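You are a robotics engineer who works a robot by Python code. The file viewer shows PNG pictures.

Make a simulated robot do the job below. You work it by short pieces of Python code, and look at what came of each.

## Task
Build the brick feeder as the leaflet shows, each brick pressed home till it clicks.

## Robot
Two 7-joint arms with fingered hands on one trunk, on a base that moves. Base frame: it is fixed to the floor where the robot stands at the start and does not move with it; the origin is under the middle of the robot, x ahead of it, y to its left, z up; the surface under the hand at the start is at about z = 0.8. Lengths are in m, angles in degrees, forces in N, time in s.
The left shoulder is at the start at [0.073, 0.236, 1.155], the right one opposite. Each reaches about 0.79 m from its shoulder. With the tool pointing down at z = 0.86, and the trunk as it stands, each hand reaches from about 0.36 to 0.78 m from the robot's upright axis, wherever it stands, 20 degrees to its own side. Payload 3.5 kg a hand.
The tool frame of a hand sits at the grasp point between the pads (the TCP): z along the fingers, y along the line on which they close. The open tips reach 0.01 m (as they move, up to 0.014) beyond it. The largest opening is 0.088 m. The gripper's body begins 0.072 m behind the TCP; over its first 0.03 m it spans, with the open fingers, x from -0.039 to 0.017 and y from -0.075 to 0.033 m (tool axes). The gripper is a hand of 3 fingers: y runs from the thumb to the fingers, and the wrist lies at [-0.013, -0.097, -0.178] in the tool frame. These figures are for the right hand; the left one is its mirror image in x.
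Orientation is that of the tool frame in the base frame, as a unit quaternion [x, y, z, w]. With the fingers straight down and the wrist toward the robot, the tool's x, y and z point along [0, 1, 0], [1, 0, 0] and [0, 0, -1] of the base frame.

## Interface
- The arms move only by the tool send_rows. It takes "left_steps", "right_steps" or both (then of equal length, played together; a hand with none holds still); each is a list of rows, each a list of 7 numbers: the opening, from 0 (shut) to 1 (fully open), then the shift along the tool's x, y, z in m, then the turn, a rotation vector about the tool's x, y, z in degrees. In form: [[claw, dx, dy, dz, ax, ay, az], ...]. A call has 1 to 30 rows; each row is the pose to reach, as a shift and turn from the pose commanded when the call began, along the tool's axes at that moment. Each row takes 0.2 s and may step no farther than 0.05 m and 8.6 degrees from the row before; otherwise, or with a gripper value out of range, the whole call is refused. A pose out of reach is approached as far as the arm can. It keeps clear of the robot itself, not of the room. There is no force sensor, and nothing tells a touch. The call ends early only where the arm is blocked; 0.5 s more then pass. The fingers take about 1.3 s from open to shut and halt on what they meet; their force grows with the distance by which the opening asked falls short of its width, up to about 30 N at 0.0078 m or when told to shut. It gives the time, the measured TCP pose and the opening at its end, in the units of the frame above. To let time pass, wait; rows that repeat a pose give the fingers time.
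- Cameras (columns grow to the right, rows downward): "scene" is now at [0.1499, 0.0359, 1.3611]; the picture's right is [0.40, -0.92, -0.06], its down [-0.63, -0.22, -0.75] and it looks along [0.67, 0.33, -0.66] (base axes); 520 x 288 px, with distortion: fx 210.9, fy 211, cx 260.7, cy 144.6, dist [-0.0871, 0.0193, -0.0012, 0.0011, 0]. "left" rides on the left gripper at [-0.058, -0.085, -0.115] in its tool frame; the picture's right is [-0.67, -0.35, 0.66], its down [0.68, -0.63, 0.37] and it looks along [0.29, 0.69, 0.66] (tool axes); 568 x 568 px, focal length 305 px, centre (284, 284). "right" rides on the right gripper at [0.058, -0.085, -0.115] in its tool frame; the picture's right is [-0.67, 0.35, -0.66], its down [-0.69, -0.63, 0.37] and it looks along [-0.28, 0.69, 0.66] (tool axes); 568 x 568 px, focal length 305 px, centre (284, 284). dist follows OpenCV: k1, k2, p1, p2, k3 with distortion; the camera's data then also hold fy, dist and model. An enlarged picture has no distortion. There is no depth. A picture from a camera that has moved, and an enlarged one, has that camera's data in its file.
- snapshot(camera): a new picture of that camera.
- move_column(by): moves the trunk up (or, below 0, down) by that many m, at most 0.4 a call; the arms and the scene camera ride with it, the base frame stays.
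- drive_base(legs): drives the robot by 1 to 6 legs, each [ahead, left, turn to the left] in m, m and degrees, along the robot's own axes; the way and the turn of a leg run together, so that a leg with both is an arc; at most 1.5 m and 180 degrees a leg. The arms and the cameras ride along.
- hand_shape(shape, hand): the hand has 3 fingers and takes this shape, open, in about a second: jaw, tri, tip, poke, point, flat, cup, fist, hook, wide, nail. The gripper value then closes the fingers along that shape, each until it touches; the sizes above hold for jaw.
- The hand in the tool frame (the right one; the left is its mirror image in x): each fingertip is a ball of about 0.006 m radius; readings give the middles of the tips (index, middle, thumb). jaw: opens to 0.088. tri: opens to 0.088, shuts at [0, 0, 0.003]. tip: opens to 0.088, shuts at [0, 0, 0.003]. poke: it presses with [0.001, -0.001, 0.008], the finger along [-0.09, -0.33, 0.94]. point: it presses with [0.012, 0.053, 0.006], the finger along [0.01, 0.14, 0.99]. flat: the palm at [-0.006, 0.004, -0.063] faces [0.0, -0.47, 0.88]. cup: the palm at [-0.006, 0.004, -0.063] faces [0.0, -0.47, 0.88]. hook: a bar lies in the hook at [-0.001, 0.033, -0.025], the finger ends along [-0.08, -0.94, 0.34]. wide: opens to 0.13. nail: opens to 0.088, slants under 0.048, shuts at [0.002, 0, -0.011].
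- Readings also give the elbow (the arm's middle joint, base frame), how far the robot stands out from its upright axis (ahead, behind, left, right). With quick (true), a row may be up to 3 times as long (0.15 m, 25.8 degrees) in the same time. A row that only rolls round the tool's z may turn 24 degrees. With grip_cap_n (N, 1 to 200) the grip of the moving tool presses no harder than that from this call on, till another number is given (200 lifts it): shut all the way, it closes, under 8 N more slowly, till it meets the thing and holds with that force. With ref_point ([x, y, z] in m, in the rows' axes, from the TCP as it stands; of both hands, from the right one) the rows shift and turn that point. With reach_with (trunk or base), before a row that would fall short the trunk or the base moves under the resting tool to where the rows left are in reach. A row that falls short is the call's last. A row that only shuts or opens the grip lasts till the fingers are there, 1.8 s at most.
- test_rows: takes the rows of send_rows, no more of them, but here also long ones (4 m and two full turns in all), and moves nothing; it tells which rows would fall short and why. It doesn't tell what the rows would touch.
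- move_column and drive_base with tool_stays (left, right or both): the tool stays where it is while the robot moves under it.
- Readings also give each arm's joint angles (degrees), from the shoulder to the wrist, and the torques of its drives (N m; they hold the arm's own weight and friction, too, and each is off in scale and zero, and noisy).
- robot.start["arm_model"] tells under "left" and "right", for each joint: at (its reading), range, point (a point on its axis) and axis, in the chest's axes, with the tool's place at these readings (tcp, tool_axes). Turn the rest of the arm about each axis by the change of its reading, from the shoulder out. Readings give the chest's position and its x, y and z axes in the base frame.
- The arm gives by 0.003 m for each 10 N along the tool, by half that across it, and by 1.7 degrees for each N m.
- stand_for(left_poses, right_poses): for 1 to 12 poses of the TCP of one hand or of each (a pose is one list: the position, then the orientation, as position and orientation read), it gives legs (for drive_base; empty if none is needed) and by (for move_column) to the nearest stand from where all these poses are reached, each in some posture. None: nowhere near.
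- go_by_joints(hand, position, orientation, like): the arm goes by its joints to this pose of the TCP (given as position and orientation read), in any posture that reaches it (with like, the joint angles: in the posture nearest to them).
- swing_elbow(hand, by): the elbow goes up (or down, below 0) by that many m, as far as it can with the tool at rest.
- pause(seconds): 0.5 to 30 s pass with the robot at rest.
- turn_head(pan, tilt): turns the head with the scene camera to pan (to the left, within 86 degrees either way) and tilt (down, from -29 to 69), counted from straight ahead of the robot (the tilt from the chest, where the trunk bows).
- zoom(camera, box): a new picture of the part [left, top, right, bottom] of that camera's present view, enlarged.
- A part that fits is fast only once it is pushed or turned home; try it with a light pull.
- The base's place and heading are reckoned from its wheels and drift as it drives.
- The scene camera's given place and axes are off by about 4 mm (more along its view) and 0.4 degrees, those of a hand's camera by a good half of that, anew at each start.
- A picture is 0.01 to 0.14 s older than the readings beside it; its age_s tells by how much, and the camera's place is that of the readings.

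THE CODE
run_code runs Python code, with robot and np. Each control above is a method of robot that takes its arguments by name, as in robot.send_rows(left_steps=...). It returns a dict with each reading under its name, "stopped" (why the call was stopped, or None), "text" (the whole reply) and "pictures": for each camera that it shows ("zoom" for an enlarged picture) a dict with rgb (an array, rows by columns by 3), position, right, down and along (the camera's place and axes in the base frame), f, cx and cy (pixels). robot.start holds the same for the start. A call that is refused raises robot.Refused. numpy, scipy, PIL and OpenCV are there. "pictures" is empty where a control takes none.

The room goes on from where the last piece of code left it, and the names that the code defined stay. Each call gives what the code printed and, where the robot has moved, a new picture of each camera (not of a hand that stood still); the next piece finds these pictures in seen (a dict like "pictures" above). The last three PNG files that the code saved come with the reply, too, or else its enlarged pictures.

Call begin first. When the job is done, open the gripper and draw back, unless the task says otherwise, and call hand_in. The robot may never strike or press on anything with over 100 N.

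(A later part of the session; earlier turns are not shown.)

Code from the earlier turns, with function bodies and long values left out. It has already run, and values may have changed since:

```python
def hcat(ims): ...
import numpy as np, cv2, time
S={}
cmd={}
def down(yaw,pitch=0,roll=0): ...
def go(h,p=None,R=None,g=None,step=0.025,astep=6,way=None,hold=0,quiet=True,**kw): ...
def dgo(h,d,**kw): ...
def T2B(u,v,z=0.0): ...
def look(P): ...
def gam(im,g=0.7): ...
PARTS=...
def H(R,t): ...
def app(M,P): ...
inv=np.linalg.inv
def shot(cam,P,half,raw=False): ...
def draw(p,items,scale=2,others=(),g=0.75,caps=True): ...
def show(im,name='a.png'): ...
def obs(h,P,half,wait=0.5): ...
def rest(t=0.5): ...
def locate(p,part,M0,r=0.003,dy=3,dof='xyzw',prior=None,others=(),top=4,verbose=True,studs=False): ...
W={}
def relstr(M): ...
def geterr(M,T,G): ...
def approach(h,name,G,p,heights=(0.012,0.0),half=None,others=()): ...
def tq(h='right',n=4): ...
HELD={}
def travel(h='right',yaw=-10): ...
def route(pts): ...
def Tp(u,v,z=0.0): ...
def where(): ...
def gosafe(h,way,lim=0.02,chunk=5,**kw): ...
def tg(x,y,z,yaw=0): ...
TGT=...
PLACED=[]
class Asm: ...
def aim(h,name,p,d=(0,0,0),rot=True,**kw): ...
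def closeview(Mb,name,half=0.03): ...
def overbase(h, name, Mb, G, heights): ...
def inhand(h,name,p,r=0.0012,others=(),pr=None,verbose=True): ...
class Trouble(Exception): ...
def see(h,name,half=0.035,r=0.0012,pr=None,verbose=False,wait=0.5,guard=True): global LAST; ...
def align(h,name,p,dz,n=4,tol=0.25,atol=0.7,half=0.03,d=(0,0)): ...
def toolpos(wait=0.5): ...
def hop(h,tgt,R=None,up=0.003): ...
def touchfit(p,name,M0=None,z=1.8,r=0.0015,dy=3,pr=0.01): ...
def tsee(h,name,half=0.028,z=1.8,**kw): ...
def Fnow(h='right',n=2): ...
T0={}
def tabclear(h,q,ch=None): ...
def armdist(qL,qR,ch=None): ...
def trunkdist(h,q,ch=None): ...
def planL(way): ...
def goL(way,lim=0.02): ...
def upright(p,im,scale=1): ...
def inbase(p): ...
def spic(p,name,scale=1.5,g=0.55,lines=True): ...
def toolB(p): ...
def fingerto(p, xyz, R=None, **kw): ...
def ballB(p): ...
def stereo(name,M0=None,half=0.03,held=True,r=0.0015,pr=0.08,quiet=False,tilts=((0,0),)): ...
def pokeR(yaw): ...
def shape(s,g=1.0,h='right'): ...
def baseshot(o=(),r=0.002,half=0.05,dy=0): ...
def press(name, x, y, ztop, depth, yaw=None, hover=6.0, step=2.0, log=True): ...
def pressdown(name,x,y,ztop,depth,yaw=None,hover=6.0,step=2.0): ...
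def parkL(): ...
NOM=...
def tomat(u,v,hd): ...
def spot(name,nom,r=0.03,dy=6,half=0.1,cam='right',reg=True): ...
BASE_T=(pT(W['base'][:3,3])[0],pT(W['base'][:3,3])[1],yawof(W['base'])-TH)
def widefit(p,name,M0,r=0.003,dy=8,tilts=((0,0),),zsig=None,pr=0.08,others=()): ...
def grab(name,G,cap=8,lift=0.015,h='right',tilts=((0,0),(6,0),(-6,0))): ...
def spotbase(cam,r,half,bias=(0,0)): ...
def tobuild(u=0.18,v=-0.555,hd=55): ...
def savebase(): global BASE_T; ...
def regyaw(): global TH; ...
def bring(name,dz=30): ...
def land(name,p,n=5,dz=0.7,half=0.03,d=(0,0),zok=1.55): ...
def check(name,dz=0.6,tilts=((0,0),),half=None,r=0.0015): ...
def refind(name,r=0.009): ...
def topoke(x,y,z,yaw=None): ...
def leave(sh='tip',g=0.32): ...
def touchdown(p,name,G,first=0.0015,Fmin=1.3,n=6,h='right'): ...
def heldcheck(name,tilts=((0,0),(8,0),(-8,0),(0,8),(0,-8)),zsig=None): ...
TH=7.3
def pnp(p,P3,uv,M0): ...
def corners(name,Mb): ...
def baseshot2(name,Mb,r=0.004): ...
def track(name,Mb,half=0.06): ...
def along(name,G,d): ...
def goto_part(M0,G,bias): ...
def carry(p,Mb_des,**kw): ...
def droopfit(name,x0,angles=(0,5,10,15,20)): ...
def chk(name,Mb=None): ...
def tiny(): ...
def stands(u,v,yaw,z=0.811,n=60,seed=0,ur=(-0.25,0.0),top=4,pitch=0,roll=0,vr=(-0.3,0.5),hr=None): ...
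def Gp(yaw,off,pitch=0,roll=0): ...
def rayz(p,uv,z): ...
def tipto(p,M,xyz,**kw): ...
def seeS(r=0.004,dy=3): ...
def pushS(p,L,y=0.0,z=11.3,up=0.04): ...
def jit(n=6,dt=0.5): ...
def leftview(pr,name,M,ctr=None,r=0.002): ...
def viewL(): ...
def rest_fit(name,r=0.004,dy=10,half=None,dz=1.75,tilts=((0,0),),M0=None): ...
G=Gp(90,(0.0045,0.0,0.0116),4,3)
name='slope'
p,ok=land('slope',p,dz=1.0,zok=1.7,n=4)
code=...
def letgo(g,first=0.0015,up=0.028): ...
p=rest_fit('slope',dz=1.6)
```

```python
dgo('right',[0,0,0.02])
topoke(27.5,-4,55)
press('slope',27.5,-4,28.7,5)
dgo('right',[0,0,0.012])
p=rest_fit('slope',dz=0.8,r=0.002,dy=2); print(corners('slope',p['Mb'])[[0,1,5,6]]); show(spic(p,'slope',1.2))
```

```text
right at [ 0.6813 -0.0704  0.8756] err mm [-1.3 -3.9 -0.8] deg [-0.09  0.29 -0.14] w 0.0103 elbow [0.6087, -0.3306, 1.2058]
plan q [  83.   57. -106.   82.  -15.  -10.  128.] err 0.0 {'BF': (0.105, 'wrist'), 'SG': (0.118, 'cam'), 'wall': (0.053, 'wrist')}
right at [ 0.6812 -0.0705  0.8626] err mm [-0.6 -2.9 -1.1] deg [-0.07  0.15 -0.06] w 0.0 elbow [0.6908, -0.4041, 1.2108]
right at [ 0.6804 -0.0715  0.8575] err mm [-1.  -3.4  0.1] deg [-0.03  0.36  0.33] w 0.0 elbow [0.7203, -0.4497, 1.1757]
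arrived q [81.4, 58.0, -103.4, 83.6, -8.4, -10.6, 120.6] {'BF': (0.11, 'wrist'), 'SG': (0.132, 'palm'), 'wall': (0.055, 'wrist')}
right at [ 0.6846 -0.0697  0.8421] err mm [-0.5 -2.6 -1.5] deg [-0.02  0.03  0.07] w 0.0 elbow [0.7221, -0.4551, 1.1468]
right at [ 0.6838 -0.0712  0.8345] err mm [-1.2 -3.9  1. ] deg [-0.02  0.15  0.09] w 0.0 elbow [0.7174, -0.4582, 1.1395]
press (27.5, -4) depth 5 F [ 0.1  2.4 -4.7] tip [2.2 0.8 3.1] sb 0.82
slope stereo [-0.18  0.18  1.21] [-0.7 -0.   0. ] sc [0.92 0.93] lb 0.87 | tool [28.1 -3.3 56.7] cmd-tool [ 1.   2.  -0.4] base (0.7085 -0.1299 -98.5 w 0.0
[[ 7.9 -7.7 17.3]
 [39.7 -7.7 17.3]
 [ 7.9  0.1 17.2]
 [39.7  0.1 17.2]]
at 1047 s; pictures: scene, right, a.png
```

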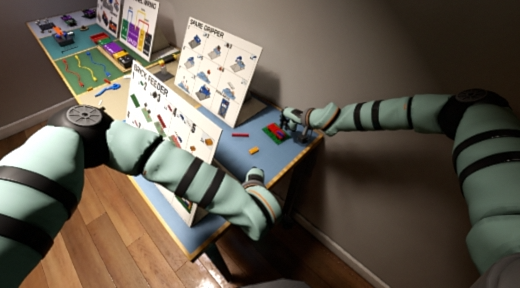

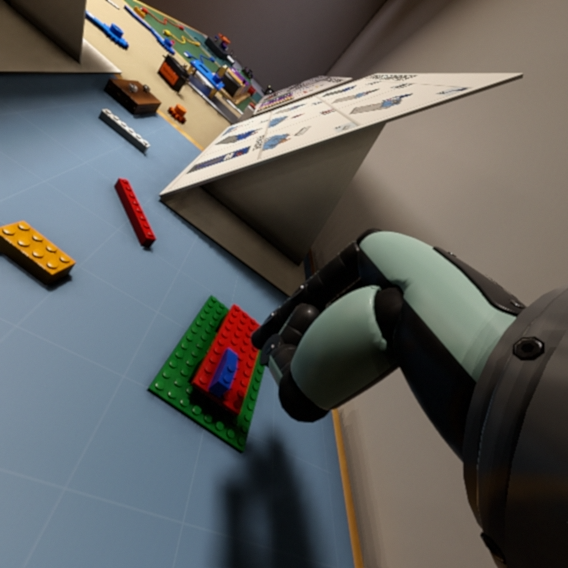

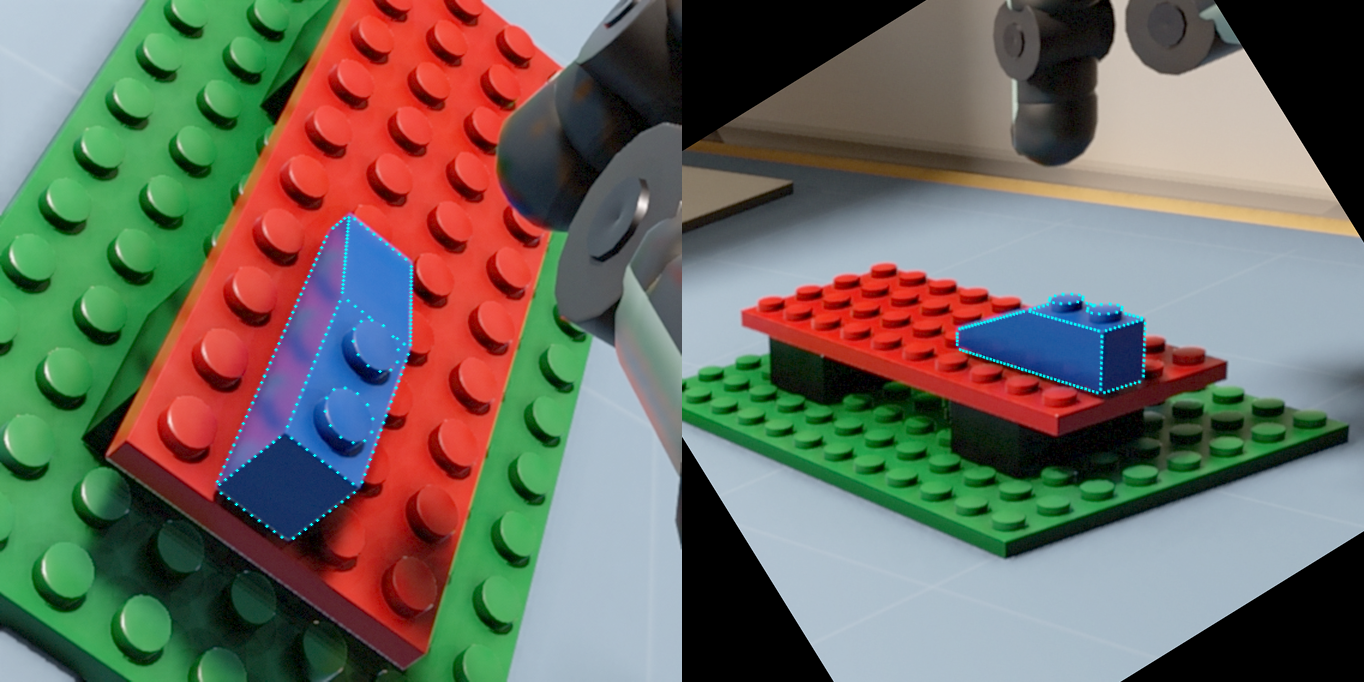

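```python
code='''
def gaps(name,dz=0.3,**kw):
    p=rest_fit(name,dz=dz,r=0.002,dy=2,**kw); c=corners(name,p['Mb']); n=len(c)//2
    print('   gaps',np.round(c[[0,1,n,n+1],2]-TGT[name][2,3]*1000,2),'at',c[[0,1,n,n+1],:2].round().astype(int).tolist()); return p
'''
open('lib35.py','a').write(code); exec(code)
press('slope',27.5,-4,28.4,13)
dgo('right',[0,0,0.012])
p=gaps('slope'); show(spic(p,'slope',1.2))
```

```text
right at [ 0.6844 -0.0702  0.8421] err mm [-2.  -2.8  0.1] deg [0.18 0.32 0.1 ] w 0.0 elbow [0.7232, -0.457, 1.1461]
right at [ 0.6863 -0.0684  0.8323] err mm [-0.2 -1.4  8.9] deg [ 0.62  0.11 -0.07] w 0.0 elbow [0.7224, -0.4568, 1.1295]
press (27.5, -4) depth 13 F [ -0.2   0.4 -18.2] tip [ 2.1 -0.7  3.7] sb 0.80
right at [ 0.6851 -0.0698  0.8548] err mm [-1.4 -2.8  0.4] deg [ 0.06  0.23 -0.02] w 0.0 elbow [0.7229, -0.4588, 1.1544]
slope stereo [-0.34  0.2  -0.1 ] [0.  0.4 0.3] sc [0.92 0.92] lb 0.88 | tool [28.6 -1.2 53.5] cmd-tool [1.  2.4 0.7] base (0.7079 -0.1294 -98.5 w 0.0
   gaps [ 0.  -0.2  0.  -0.2] at [[8, -8], [40, -8], [8, 0], [40, 0]]
at 1054 s; pictures: scene, right, a.png
```

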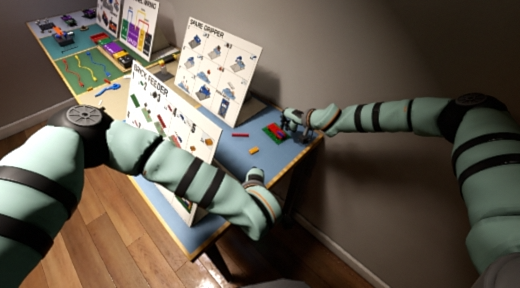

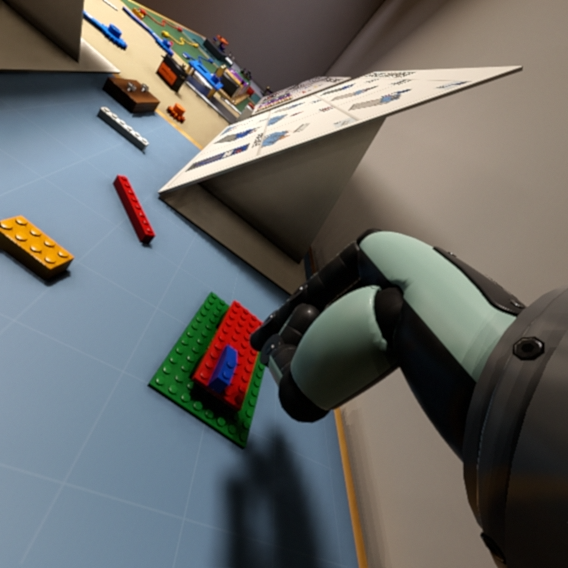

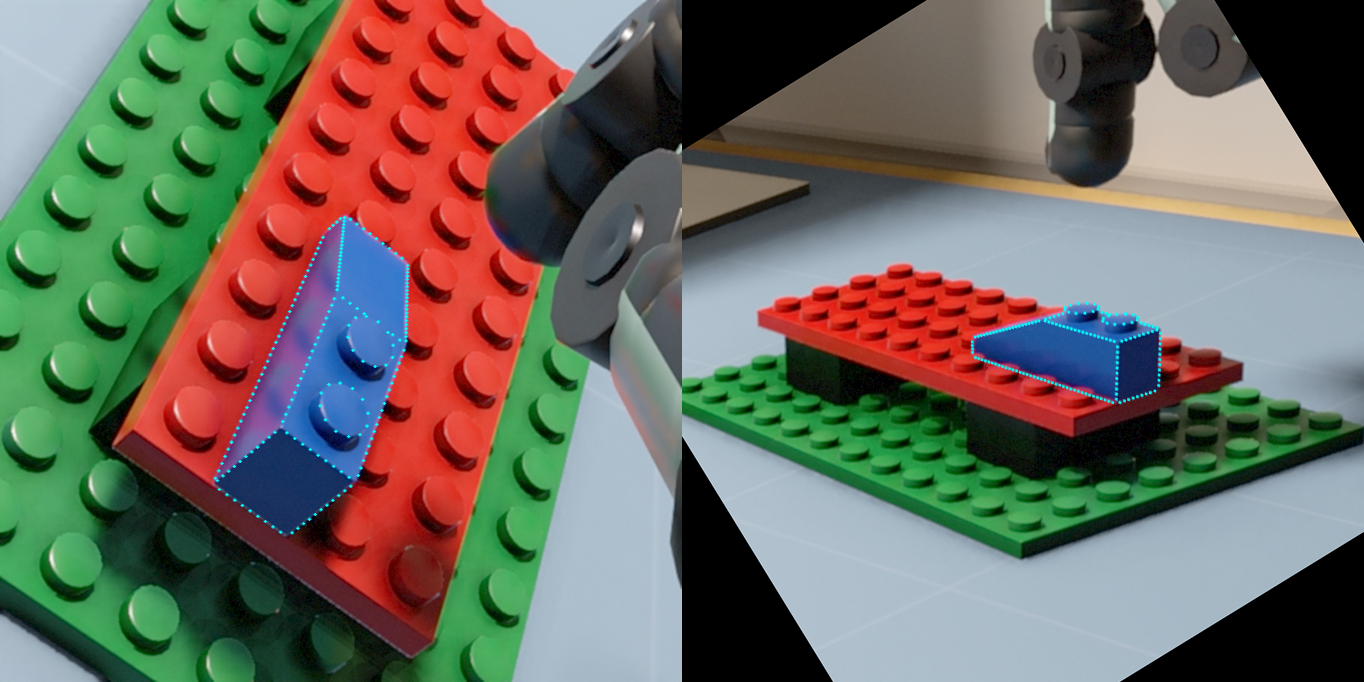

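```python
press('slope',12.5,-4,21.6,10,hover=9)
dgo('right',[0,0,0.015])
p=gaps('slope'); show(spic(p,'slope',1.2,lines=False))
PLACED.append('slope'); ASM=Asm(); savebase()
```

```text
right at [ 0.6848 -0.0535  0.8367] err mm [-1.5 -1.9 -2.5] deg [-0.02  0.1  -0.04] w 0.0 elbow [0.7142, -0.4434, 1.1374]
right at [ 0.686  -0.0526  0.8256] err mm [-0.5 -0.9  4.5] deg [ 0.21  0.1  -0.05] w 0.0 elbow [0.7089, -0.4413, 1.1209]
press (12.5, -4) depth 10 F [  0.4   1.  -11.1] tip [1.7 0.9 2.8] sb 0.82
slope stereo [-0.26  0.21 -0.03] [0.3 0.5 0.3] sc [0.91 0.93] lb 0.87 | tool [11.9 -3.2 53.9] cmd-tool [0.3 2.5 0.6] base (0.7099 -0.1312 -98.5 w 0.0
   gaps [ 0.1 -0.2  0.1 -0.2] at [[8, -8], [40, -8], [8, 0], [40, 0]]
BASE_T [  0.7099  -0.1312 -98.454 ]
at 1062 s; pictures: scene, right, a.png
```

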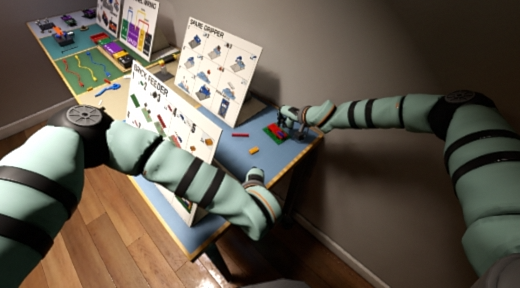

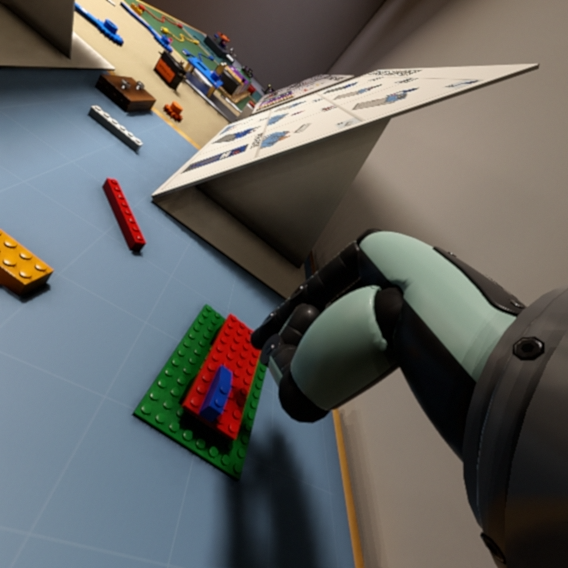

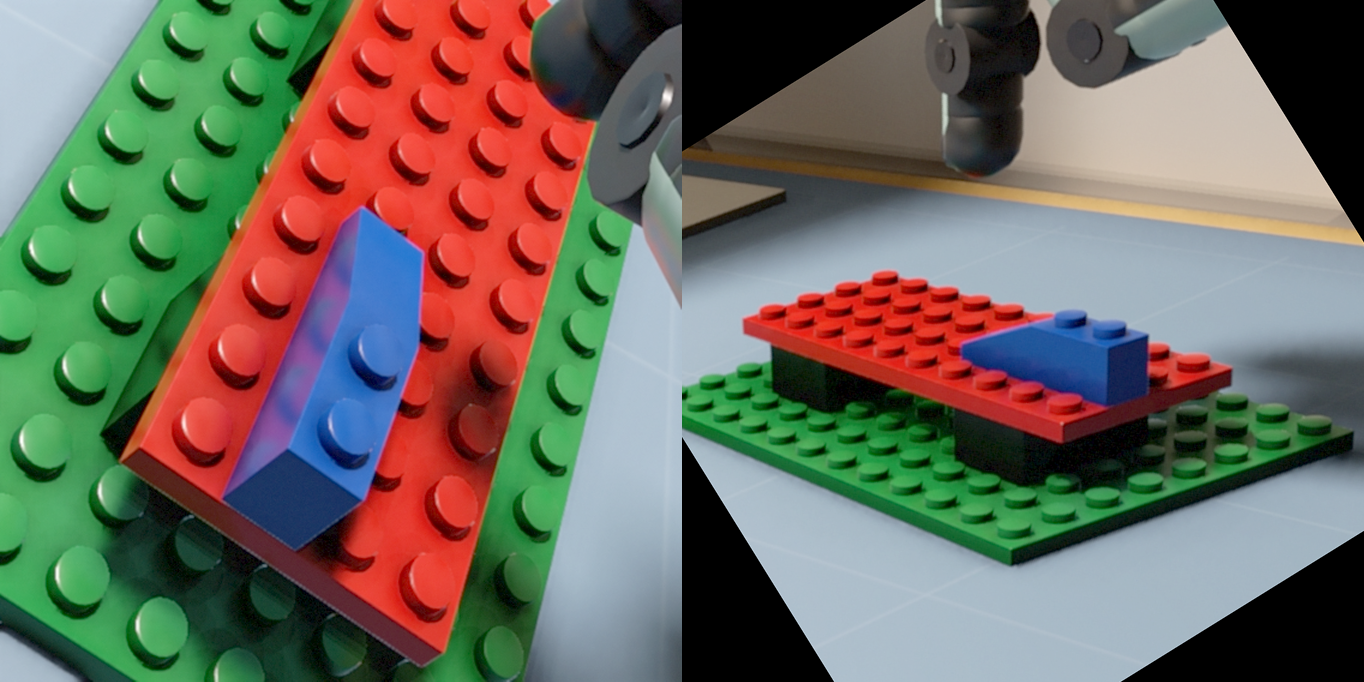

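```python
ok=leave('nail',0.2)
if ok:
    tomat(-0.14,0.94,-26); look(Tp(0.3,0.54,0.8)); print(where())
    ok=gosafe('right',[(Tp(0.29,0.56,1.0),down(TH-34))])
    p=spot('tile',NOM['tile'],half=0.1)
    show(draw(p,[(PARTS['tile'],W['tile'])],1.2))
```

```text
plan q [ 127.   41. -147.   93.   81.  -19.   92.] err 0.0 {'SG': (0.112, 'palm'), 'wall': (0.045, 'wrist'), 'BF': (0.125, 'cam')}
arrived q [127.8, 42.5, -146.2, 94.6, 77.4, -19.8, 94.9] {'SG': (0.124, 'palm'), 'wall': (0.08, 'wrist'), 'BF': (0.125, 'cam')}
right at [ 0.6542 -0.0889  0.9605] err mm [-0.4 -3.3  0.5] deg [0.25 0.07 0.02] w 0.0181 elbow [0.6224, -0.3911, 1.3418]
ikerr 0.000 leaf 0.091 table 0.093 arm 0.070 trunk 0.003 margin 9 [ 86. 112. -41. 126. 138. -91.  57.]
left at [ 0.2979 -0.1941  1.2048] err mm [-2.   3.2 -0.2] deg [ 0.06 -0.15 -0.36] w 0.0 elbow [-0.0117, -0.0973, 1.3247]
left arrived [76.9, 113.1, -30.5, 125.4, 139.6, -90.6, 56.6] [0.15  0.384 0.357]
plan q [ 147.   54. -141.  101.  115.  -42.   73.] err 0.0 {'BF': (0.127, 'cam'), 'SG': (0.139, 'palm'), 'wall': (0.12, 'palm')}
right at [ 0.6351 -0.1129  1.0747] err mm [-0.7 -3.5  0.4] deg [-0.08  0.14  0.31] w 0.0182 elbow [0.6493, -0.4672, 1.3741]
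right at [ 0.6276 -0.1222  1.1203] err mm [-0.7 -3.3  0.3] deg [-0.17  0.28  0.21] w 0.0182 elbow [0.6549, -0.4846, 1.3855]
arrived q [139.4, 61.8, -125.8, 102.6, 108.9, -54.8, 79.4] {'wall': (0.137, 'palm')}
plan q [ 157.   56. -129.  116.  117.  -65.  106.] err 0.0 {'wall': (0.143, 'palm'), 'BF': (0.147, 'thumb')}
right at [ 0.5342 -0.1812  1.1611] err mm [-0.6 -3.2  1.1] deg [0.15 0.07 0.02] w 0.0182 elbow [0.6253, -0.5058, 1.4197]
base T [-0.1784 -0.5595] 55.2 None
base T [-0.1884 -0.5507] 4.6 None
base T [-0.2337  0.9564] -24.9 None
base T [-0.1674  0.9529] -25.9 None
(array([-0.1375,  0.9438]), np.float64(-25.9))
plan q [ 122.   55. -121.  106.   85.  -58.  110.] err 0.0 {}
arrived q [121.9, 55.2, -119.7, 106.9, 84.9, -59.5, 111.1] {}
tile T(0.2911 0.5134 0.8000) yawT 56.27 pitch 0.00 roll 0.00 {'n': 123, 'inl': 113, 'rms': 0.19, 'sig': array([0.12, 0.19, 0.52])} [0.99, 0.99, 0.99, 0.81, 0.99]
OFF [-0.0336 -0.0196  0.    ]
at 1105 s; pictures: scene, right, left, a.png
```

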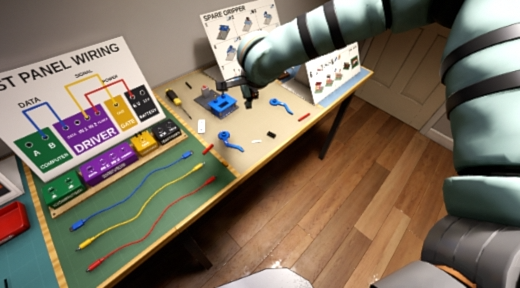

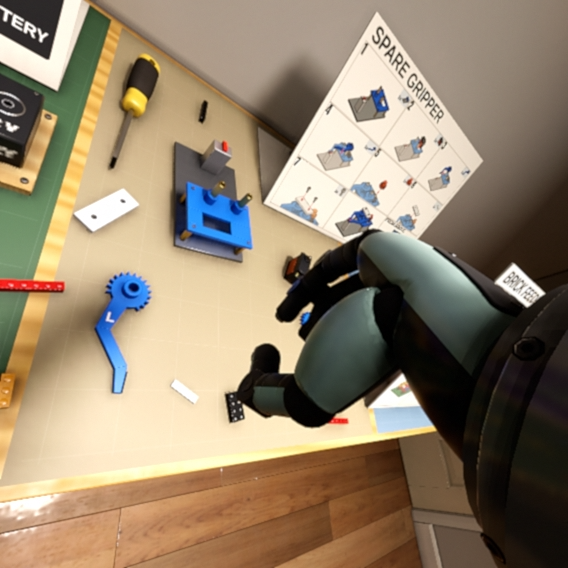

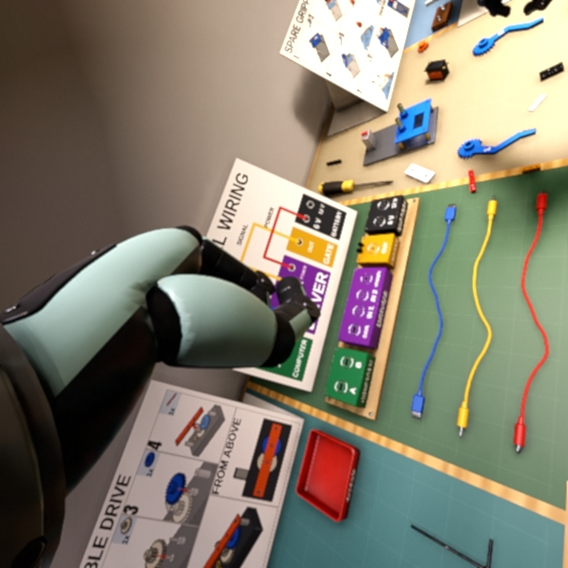

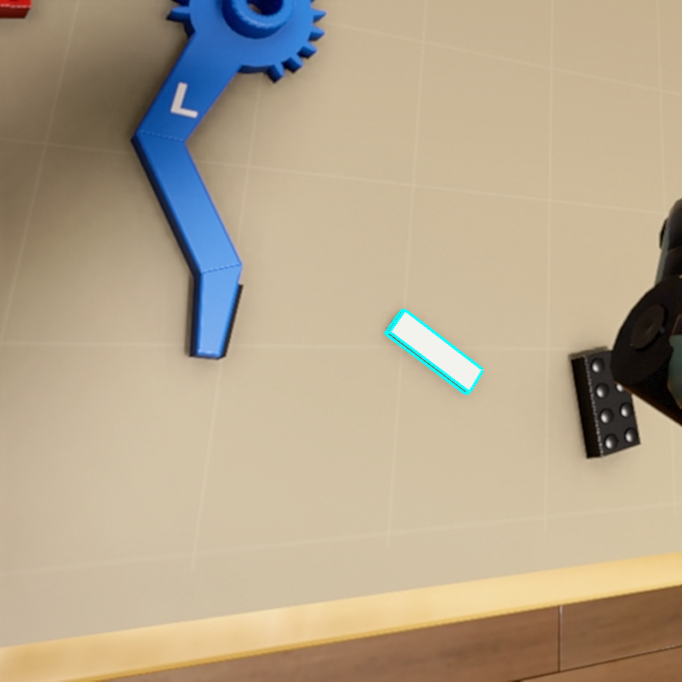

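```python
TGT['tile']=tg(-8,-4,16,180); name='tile'
G=Gp(-90,(-0.0022,0,-0.004)); Td=W[name]@G
gosafe('right',[(Td[:3,3]+[0,0,0.04],Td[:3,:3])])
p=obs('right',W[name][:3,3],0.04); W[name]=locate(p,PARTS[name],W[name],r=0.005,dy=3,top=3)
p=approach('right',name,G,p,heights=(0.015,0.005))
ok=touchdown(p,name,G)
p=obs('right',W[name][:3,3],0.03); W[name]=locate(p,PARTS[name],W[name],r=0.002,dy=2,top=3)
print(ok,relstr(geterr(W[name],p['tool'],G)),np.round(app(inv(W[name])@p['tool'],p['tips'][[0,2]])*1000,1).tolist())
show(draw(p,[(PARTS[name],W[name])],1.2))
```

```text
plan q [  98.   49. -121.   93.   58.  -49.  118.] err 0.0 {}
arrived q [98.7, 49.0, -121.3, 94.4, 57.8, -49.0, 120.0] {}
tile T(0.2961 0.5414 0.8000) yawT 56.23 pitch 0.00 roll 0.00 {'n': 105, 'inl': 103, 'rms': 0.61, 'sig': array([0.16, 0.22, 0.39, 0.32])} [0.93, 0.93, 0.93]
tile T(0.2954 0.5415 0.8000) yawT 56.30 pitch 0.00 roll 0.00 {'n': 72, 'inl': 71, 'rms': 0.67, 'sig': array([0.19, 0.24, 0.38, 0.44])} [0.85, 0.85, 0.85]
  dz 0.015 err mm [ 1.07 -0.92 15.57] deg [-0.07 -0.1  -0.21] {}
tile T(0.2954 0.5401 0.8000) yawT 56.21 pitch 0.00 roll 0.00 {'n': 77, 'inl': 75, 'rms': 0.53, 'sig': array([0.19, 0.25, 0.37, 0.26])} [0.87, 0.87, 0.87]
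  dz 0.005 err mm [ 0.96 -0.45  5.87] deg [-0.    0.03  0.35] {}
   z 0.7968 cmd 0.7976 [-0.4 -0.1  0.2] [0.0024, 0.0152, -0.0109] [0.0016, -0.0148, -0.0125]
   z 0.7955 cmd 0.7964 [-0.6 -0.1  0.1] [0.0024, 0.0152, -0.0109] [0.0016, -0.0148, -0.0125]
   z 0.7956 cmd 0.7952 [ 0.1 -0.  -3.1] [0.0017, 0.0152, -0.01] [0.0016, -0.0148, -0.0125]
tile T(0.2955 0.5404 0.8001) yawT 56.27 pitch 0.00 roll 0.00 {'n': 81, 'inl': 79, 'rms': 0.53, 'sig': array([0.2 , 0.27, 0.37, 0.3 ])} [0.86, 0.86, 0.86]
True mm [-0.09 -0.21 -0.06] deg [ 0.    0.02 -0.15] [[-0.6, -15.4, 5.9], [-0.6, 14.6, 8.4]]
at 1117 s; pictures: scene, right, a.png
```

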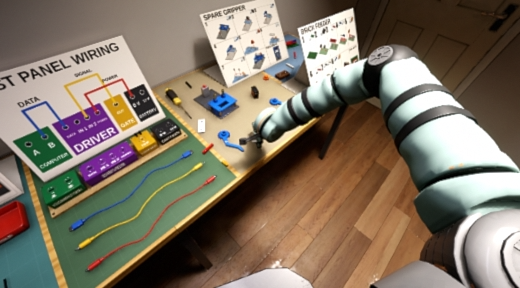

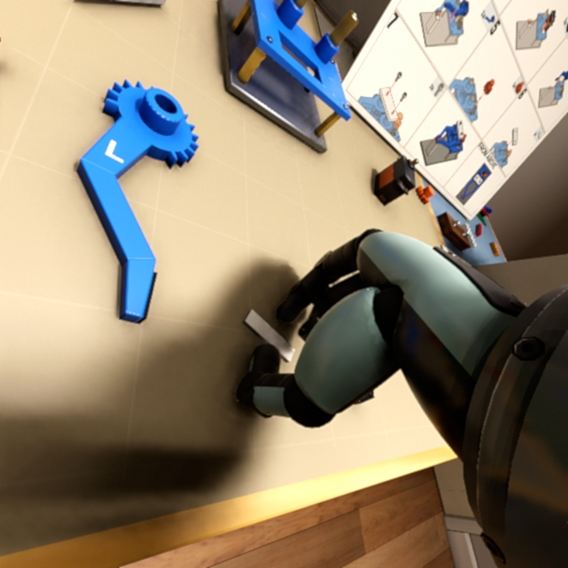

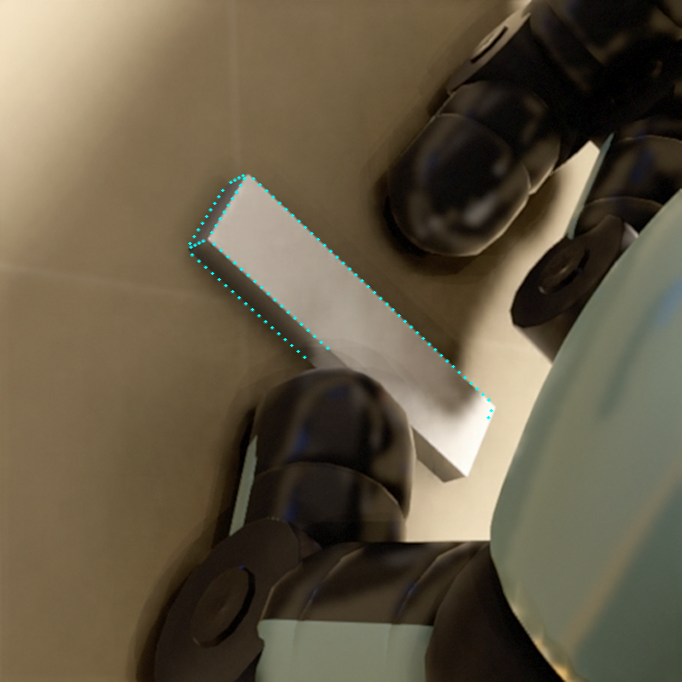

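```python
p,s=grab(name,G,cap=5,lift=0.008)
print(S['right_fingertips'])
```

```text
closed w 0.0042 sc 0.84 mm [0.35 2.47 1.03] deg [-1.71  0.52  0.71] tips in part [[0.7, -7.8, 5.8], [-0.4, 8.4, 7.0]]
lifted w 0.0035 sc 0.92 mm [1.6  3.25 1.05] deg [-7.06  1.98  3.48]
[[0.0036, 0.0055, -0.011], [-0.0071, -0.0022, -0.0476], [0.002, -0.0111, -0.0116]]
at 1121 s; pictures: scene, right, a.png
```

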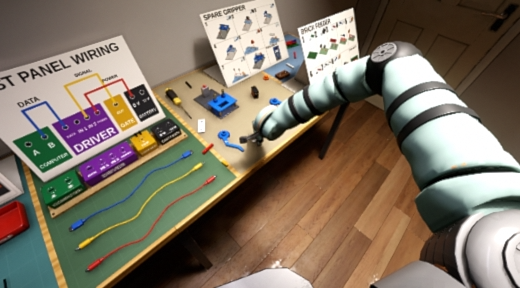

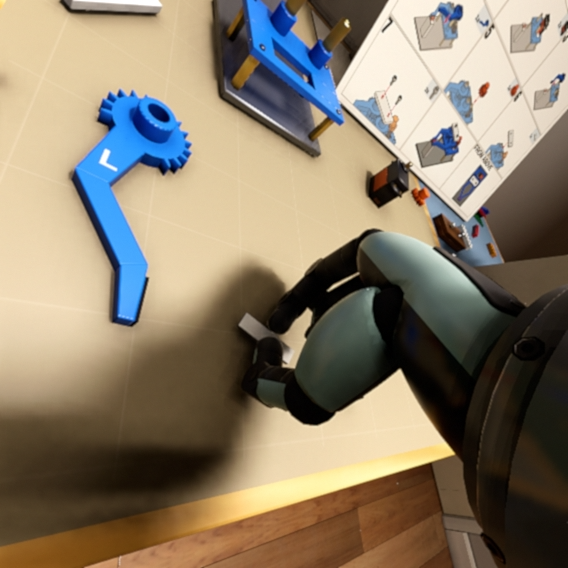

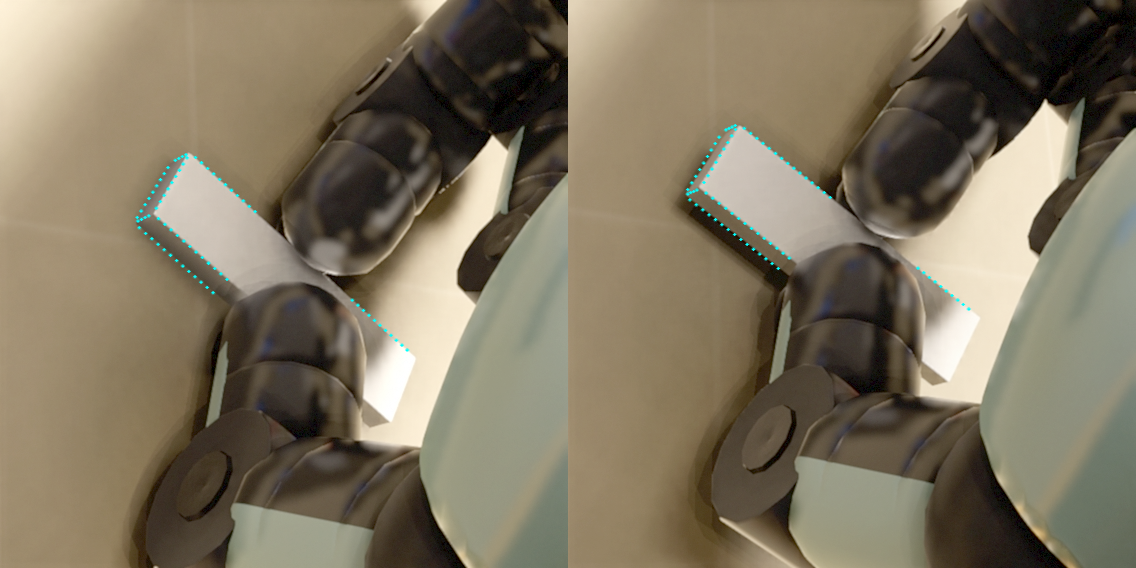

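```python
def jit(name,n=6,dt=0.5):
    ims=[]
    for i in range(n):
        rest(dt); t=np.array(S['right_fingertips'])
        q=shot('right',app(H(cmd['right'][1],cmd['right'][0]),HELD['right'][:3,3]),0.028); ims.append(cv2.resize(gam(q['rgb'],0.7),None,fx=0.5,fy=0.5,interpolation=cv2.INTER_AREA))
        M,s=widefit(q,name,q['tool']@HELD['right'],r=0.001,dy=2); print(round(s,2),relstr(G@inv(q['tool'])@M),S['right_grip_width'],np.round(t[[0,2]]*1000,1).tolist())
    return hcat(ims)
show(jit('tile',6,15))
```

```text
0.69 mm [0.77 3.56 1.04] deg [-5.63  1.71  7.91] 0.0025 [[1.9, 4.8, -10.2], [1.1, -11.9, -12.0]]
0.6 mm [2.01 4.85 1.04] deg [-7.03  2.04  2.75] 0.0012 [[4.3, 2.2, -11.0], [1.4, -12.1, -9.5]]
0.88 mm [1.99 3.67 1.05] deg [-6.91  2.35  5.81] 0.0021 [[3.4, 5.2, -10.7], [1.8, -11.4, -11.0]]
0.46 mm [2.68 3.91 1.05] deg [-7.3   2.34  6.75] 0.001 [[3.7, 5.0, -10.3], [1.8, -11.4, -11.0]]
0.45 mm [2.52 3.75 1.05] deg [-7.08  2.02  6.91] 0.0012 [[3.7, 5.0, -10.3], [1.8, -11.4, -11.0]]
0.44 mm [2.67 3.78 1.05] deg [-7.34  2.2   6.8 ] 0.0012 [[3.7, 5.0, -10.3], [1.8, -11.4, -11.0]]
at 1211 s; pictures: scene, a.png
```

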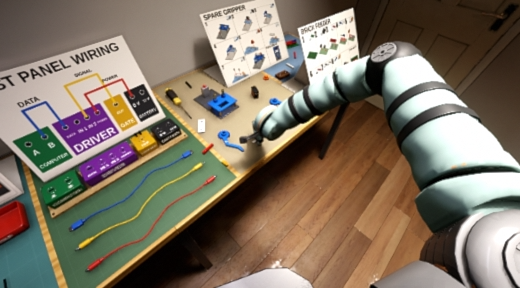

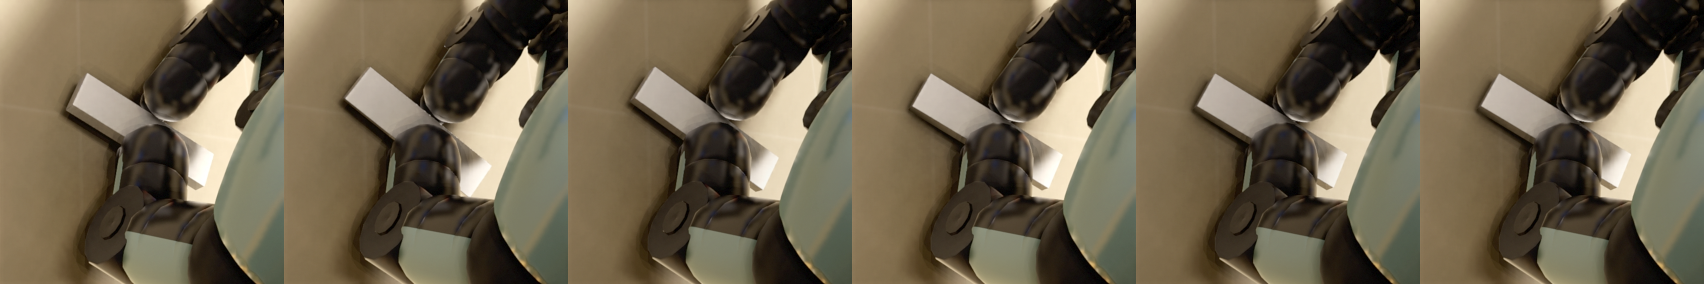

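```python
dgo('right',[0,0,0.05],step=0.008)
p,s=heldcheck('tile',tilts=((0,0),(8,0),(-8,0))); print(relstr(G@HELD['right']))
c=W['tile'][:3,3]
a=shot('scene',c,0.03); b=shot('left',c,0.03)
show(hcat([draw(p,[(PARTS['tile'],W['tile'])],1),cv2.resize(a['rgb'],None,fx=2,fy=2),b['rgb']]))
```

```text
held sc 0.77 T(0.2915 0.5460 0.8568) yawT 65.82 pitch 3.12 roll -5.64 w 0.0012
mm [1.84 4.72 1.04] deg [-5.97  2.58  9.86]
at 1213 s; pictures: scene, right
```

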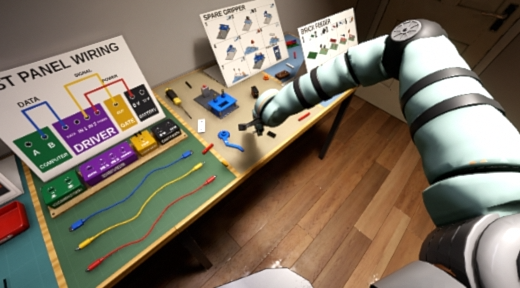

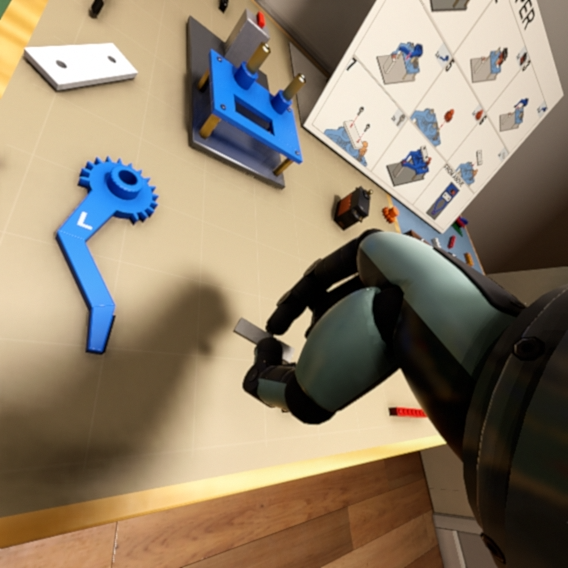

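```python
show(hcat([draw(p,[(PARTS['tile'],W['tile'])],1),a['rgb'],b['rgb']]),'b.png')
```

```text
at 1213 s; pictures: b.png
```

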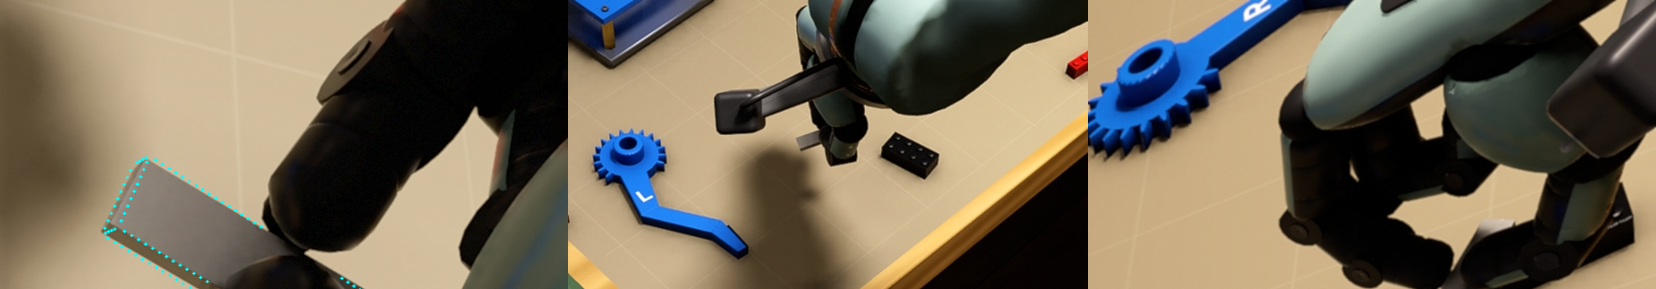

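```python
dgo('right',[0,0,-0.05],step=0.01)
c=cmd['right'][0].copy(); ims=[]
for k in range(4):
    go('right',way=[(c+T2B(0.01,0.012),None),(c+T2B(-0.01,-0.005),None),(c+T2B(0.01,0.012,0.01),None),(c,None)],step=0.03)
    ims.append(jit('tile',1,25))
show(hcat(ims))
```

```text
0.91 mm [1.65 3.97 1.04] deg [-4.91  4.25  5.25] 0.0015 [[3.7, 5.0, -10.3], [1.8, -11.4, -11.0]]
0.89 mm [1.67 3.88 1.05] deg [-6.69  2.99  8.12] 0.0015 [[4.3, 3.7, -11.2], [1.8, -11.4, -11.0]]
0.9 mm [1.7  3.85 1.05] deg [-7.09  3.1   8.  ] 0.0015 [[4.3, 3.7, -11.2], [1.8, -11.4, -11.0]]
0.88 mm [1.69 3.83 1.04] deg [-7.06  3.    8.08] 0.0015 [[4.3, 3.7, -11.2], [1.8, -11.4, -11.0]]
at 1320 s; pictures: scene, right, a.png
```

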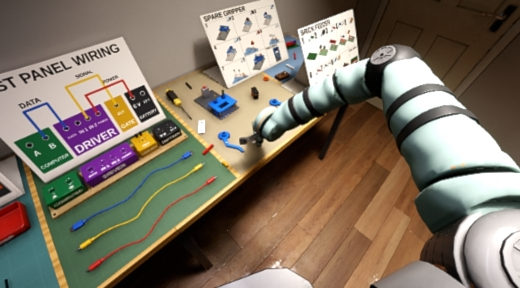

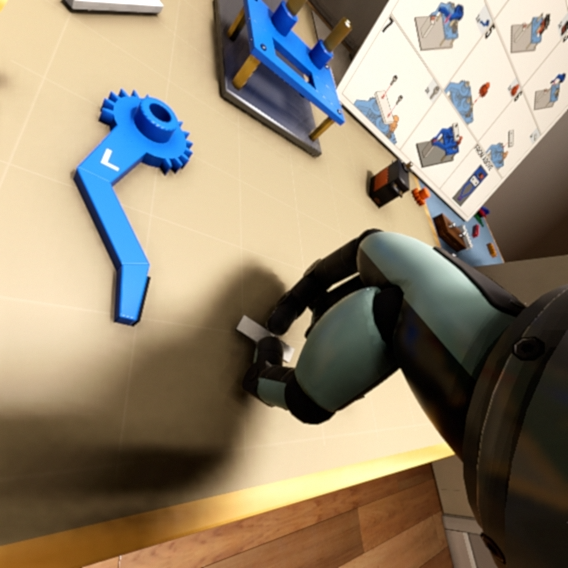

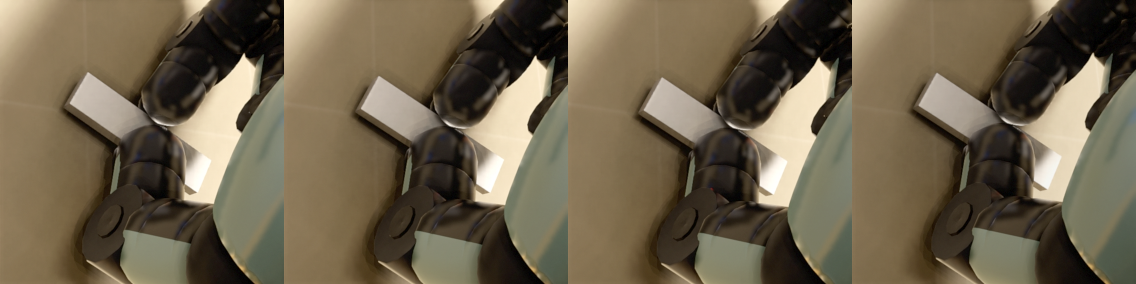

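```python
dgo('right',[0,0,0.05],step=0.012)
ok=travel()
p,s=heldcheck('tile',tilts=((0,0),))
if ok and s>0.55:
    tobuild(); regyaw(); p,s=heldcheck('tile',tilts=((0,0),)); print(relstr(G@HELD['right']))
    if s>0.55:
        print(bring('tile',25))
show(draw(p,[(PARTS['tile'],p['tool']@HELD['right'])],1))
```

```text
plan q [ 149.   60. -118.  117.  116.  -75.  110.] err 0.0 {}
held sc 0.93 T(0.2281 0.6703 1.1645) yawT 61.90 pitch 5.34 roll -5.47 w 0.0015
base T [-0.1966  0.9554] 0.0 None
Traceback (most recent call last):
  File "code158", line 5, in <module>
    tobuild(); regyaw(); p,s=heldcheck('tile',tilts=((0,0),)); print(relstr(G@HELD['right']))
    ~~~~~~~^^
  File "code41", line 8, in route
    for u,v,hd in pts: drive(u+OFF[0],v+OFF[1],hd)
                       ~~~~~^^^^^^^^^^^^^^^^^^^^^^
Refused: -1.5350111904356885 is not a number from -1.5 to 1.5
at 1328 s; pictures: scene, right, left, 2130_zoom.png
```

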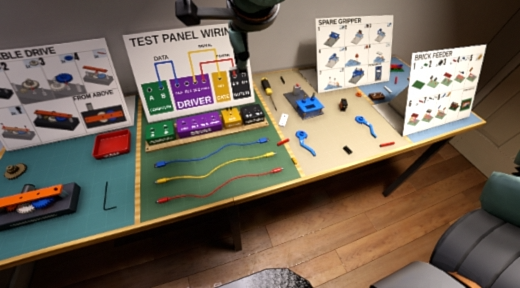

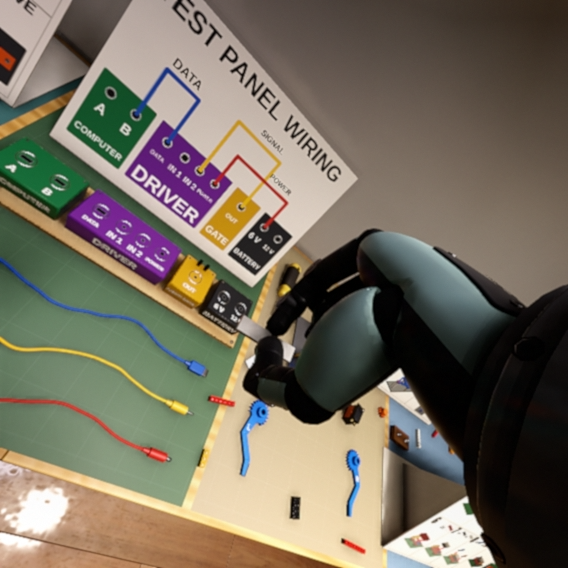

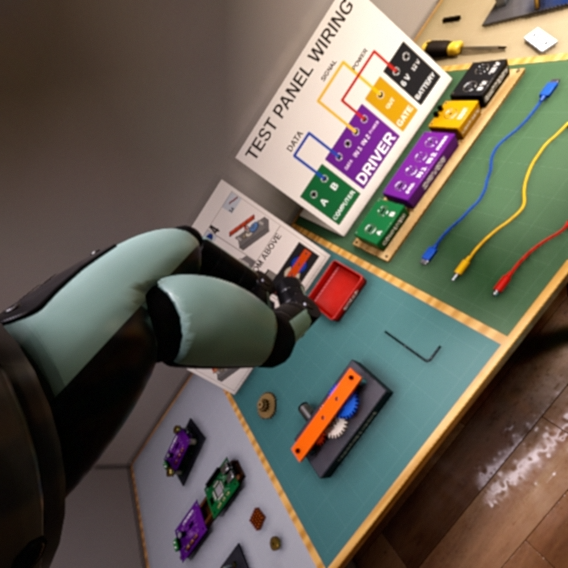

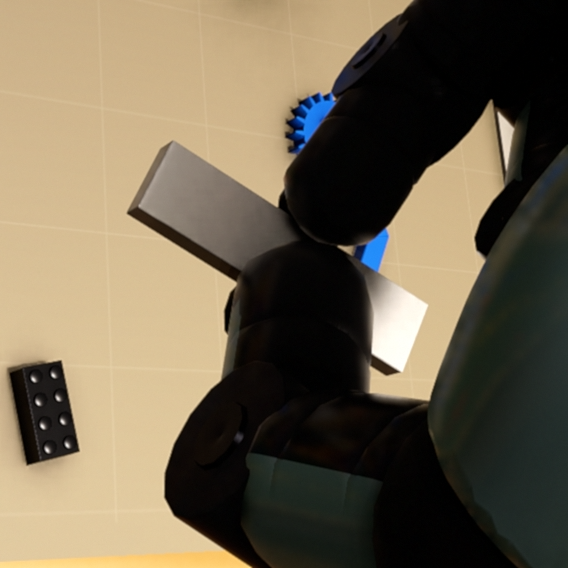

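```python
code='''
def tobuild(u=0.18,v=-0.555,hd=55):
    (u0,v0),h0=where(); pts=[]
    if abs(h0)>3 or u0>-0.15: pts.append((min(u0,-0.16),v0,0))
    if v0>0.8: pts.append((-0.16,0.7,0))
    route(pts+[(-0.16,-0.56,55)])
    look(Tp(BASE_T[0],BASE_T[1],0.8)); spotbase('scene',0.06,0.3,(0.008,0.010))
    route([(u,v,hd)]); look(Tp(0.66,-0.12,0.8)); return spotbase('right',0.025,0.12)
'''
open('lib35.py','a').write(code); exec(code)
tobuild(); regyaw(); p,s=heldcheck('tile',tilts=((0,0),)); print(relstr(G@HELD['right']))
if s>0.55:
    print(bring('tile',25))
show(draw(p,[(PARTS['tile'],p['tool']@HELD['right'])],1))
```

```text
base T [-0.1941  0.6865] 0.4 None
base T [-0.2152 -0.5446] 54.5 None
asm T(0.6977 -0.0910 0.8000) yawT -98.57 pitch 0.00 roll 0.00 {'n': 1859, 'inl': 1519, 'rms': 0.77, 'sig': array([0.21, 0.2 , 0.4 ])} [0.88, 0.88, 0.88, 0.88]
OFF [-0.0538  0.0105  0.    ] (array([-0.1614, -0.5551]), np.float64(54.5))
base T [ 0.129  -0.5419] 54.5 None
asm T(0.7142 -0.1291 0.8000) yawT -99.32 pitch 0.00 roll 0.00 {'n': 2112, 'inl': 1818, 'rms': 0.74, 'sig': array([0.05, 0.06, 0.09])} [0.86, 0.86, 0.86, 0.86]
OFF [-0.0495  0.0126  0.    ] (array([ 0.1784, -0.5545]), np.float64(54.5))
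TH 5.8 (array([ 0.1849, -0.5625]), np.float64(55.4))
held sc 0.98 T(0.5397 -0.2459 1.1627) yawT 141.71 pitch 7.05 roll -6.62 w 0.0015
mm [1.23 3.32 1.04] deg [-6.98  6.57  6.63]
plan q [  98.   20. -131.   43.  123.  -70.  137.] err 0.0 {'wall': (0.057, 'palm'), 'BF': (0.121, 'wrist'), 'SG': (0.051, 'cam')}
right at [ 0.6148 -0.102   1.0412] err mm [-2.6 -2.9  0.5] deg [ 0.07 -0.01  0.05] w 0.0015 elbow [0.5887, -0.3921, 1.3606]
right at [ 0.6476 -0.0691  0.9259] err mm [-3.7 -1.   0.7] deg [ 0.08 -0.18 -0.  ] w 0.0015 elbow [0.5845, -0.3323, 1.2697]
right at [ 0.6644 -0.0364  0.8361] err mm [-3.8 -0.2  0.9] deg [-0.09 -0.16 -0.07] w 0.0014 elbow [0.5702, -0.3074, 1.1627]
arrived q [96.9, 22.4, -123.8, 46.4, 116.3, -72.9, 141.3] {'BF': (0.115, 'wrist'), 'wall': (0.063, 'palm'), 'SG': (0.058, 'cam')}
True
at 1352 s; pictures: scene, right, left, a.png
```

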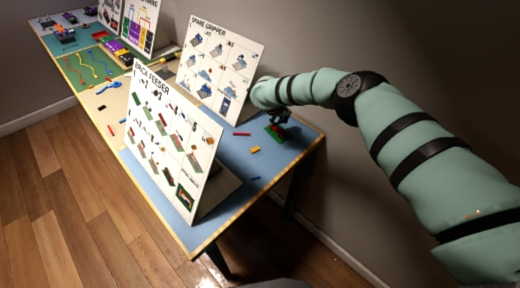

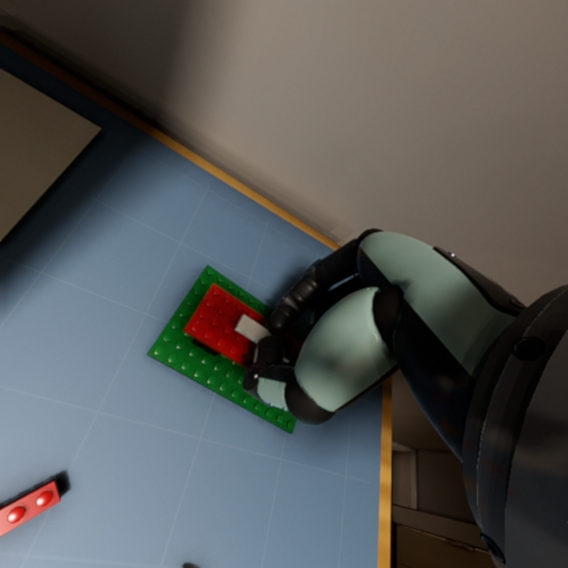

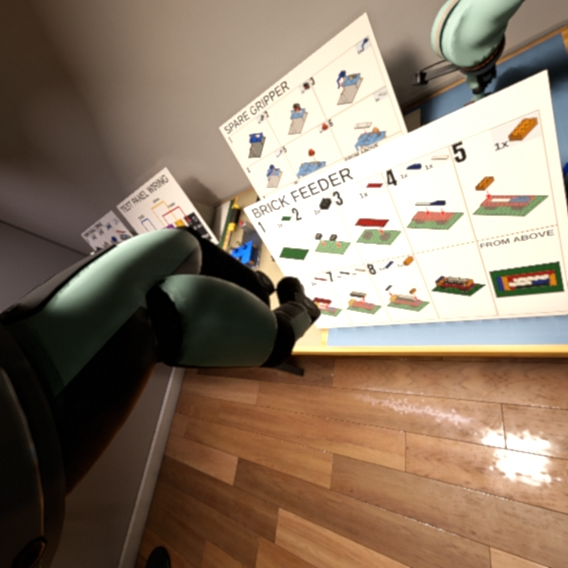

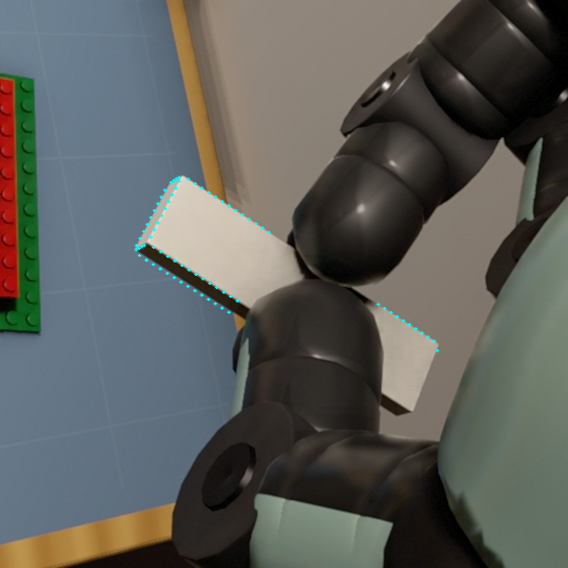

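```python
viewL()
p,s=heldcheck('tile',tilts=((0,0),)); refind('tile')
p=stereo('tile',half=0.04,tilts=((0,0),(5,0),(-5,0),(0,5),(0,-5)))
show(spic(p,'tile',1.4))
```

```text
ikerr 0.000 leaf 0.074 table 0.058 arm 0.026 trunk 0.000 margin 9 [  97.   15. -105.  111.   66. -107.  144.]
left arrived [94.6, 16.3, -102.3, 112.0, 66.9, -111.0, 143.8] [0.075 0.063 0.112]
held sc 0.93 T(0.7039 -0.1235 0.8408) yawT 81.14 pitch 0.67 roll -0.20 w 0.0014
tile stereo [ 2.12 -2.61 23.37] [-0.4 -0.2 -0.3] sc [0.91 0.91] lb 0.83 | tool [-2.9 -4.9 34.6] cmd-tool [3.3 1.3 0.1] base (0.7099 -0.1306 -98.3 w 0.0014
at 1363 s; pictures: scene, left, a.png
```

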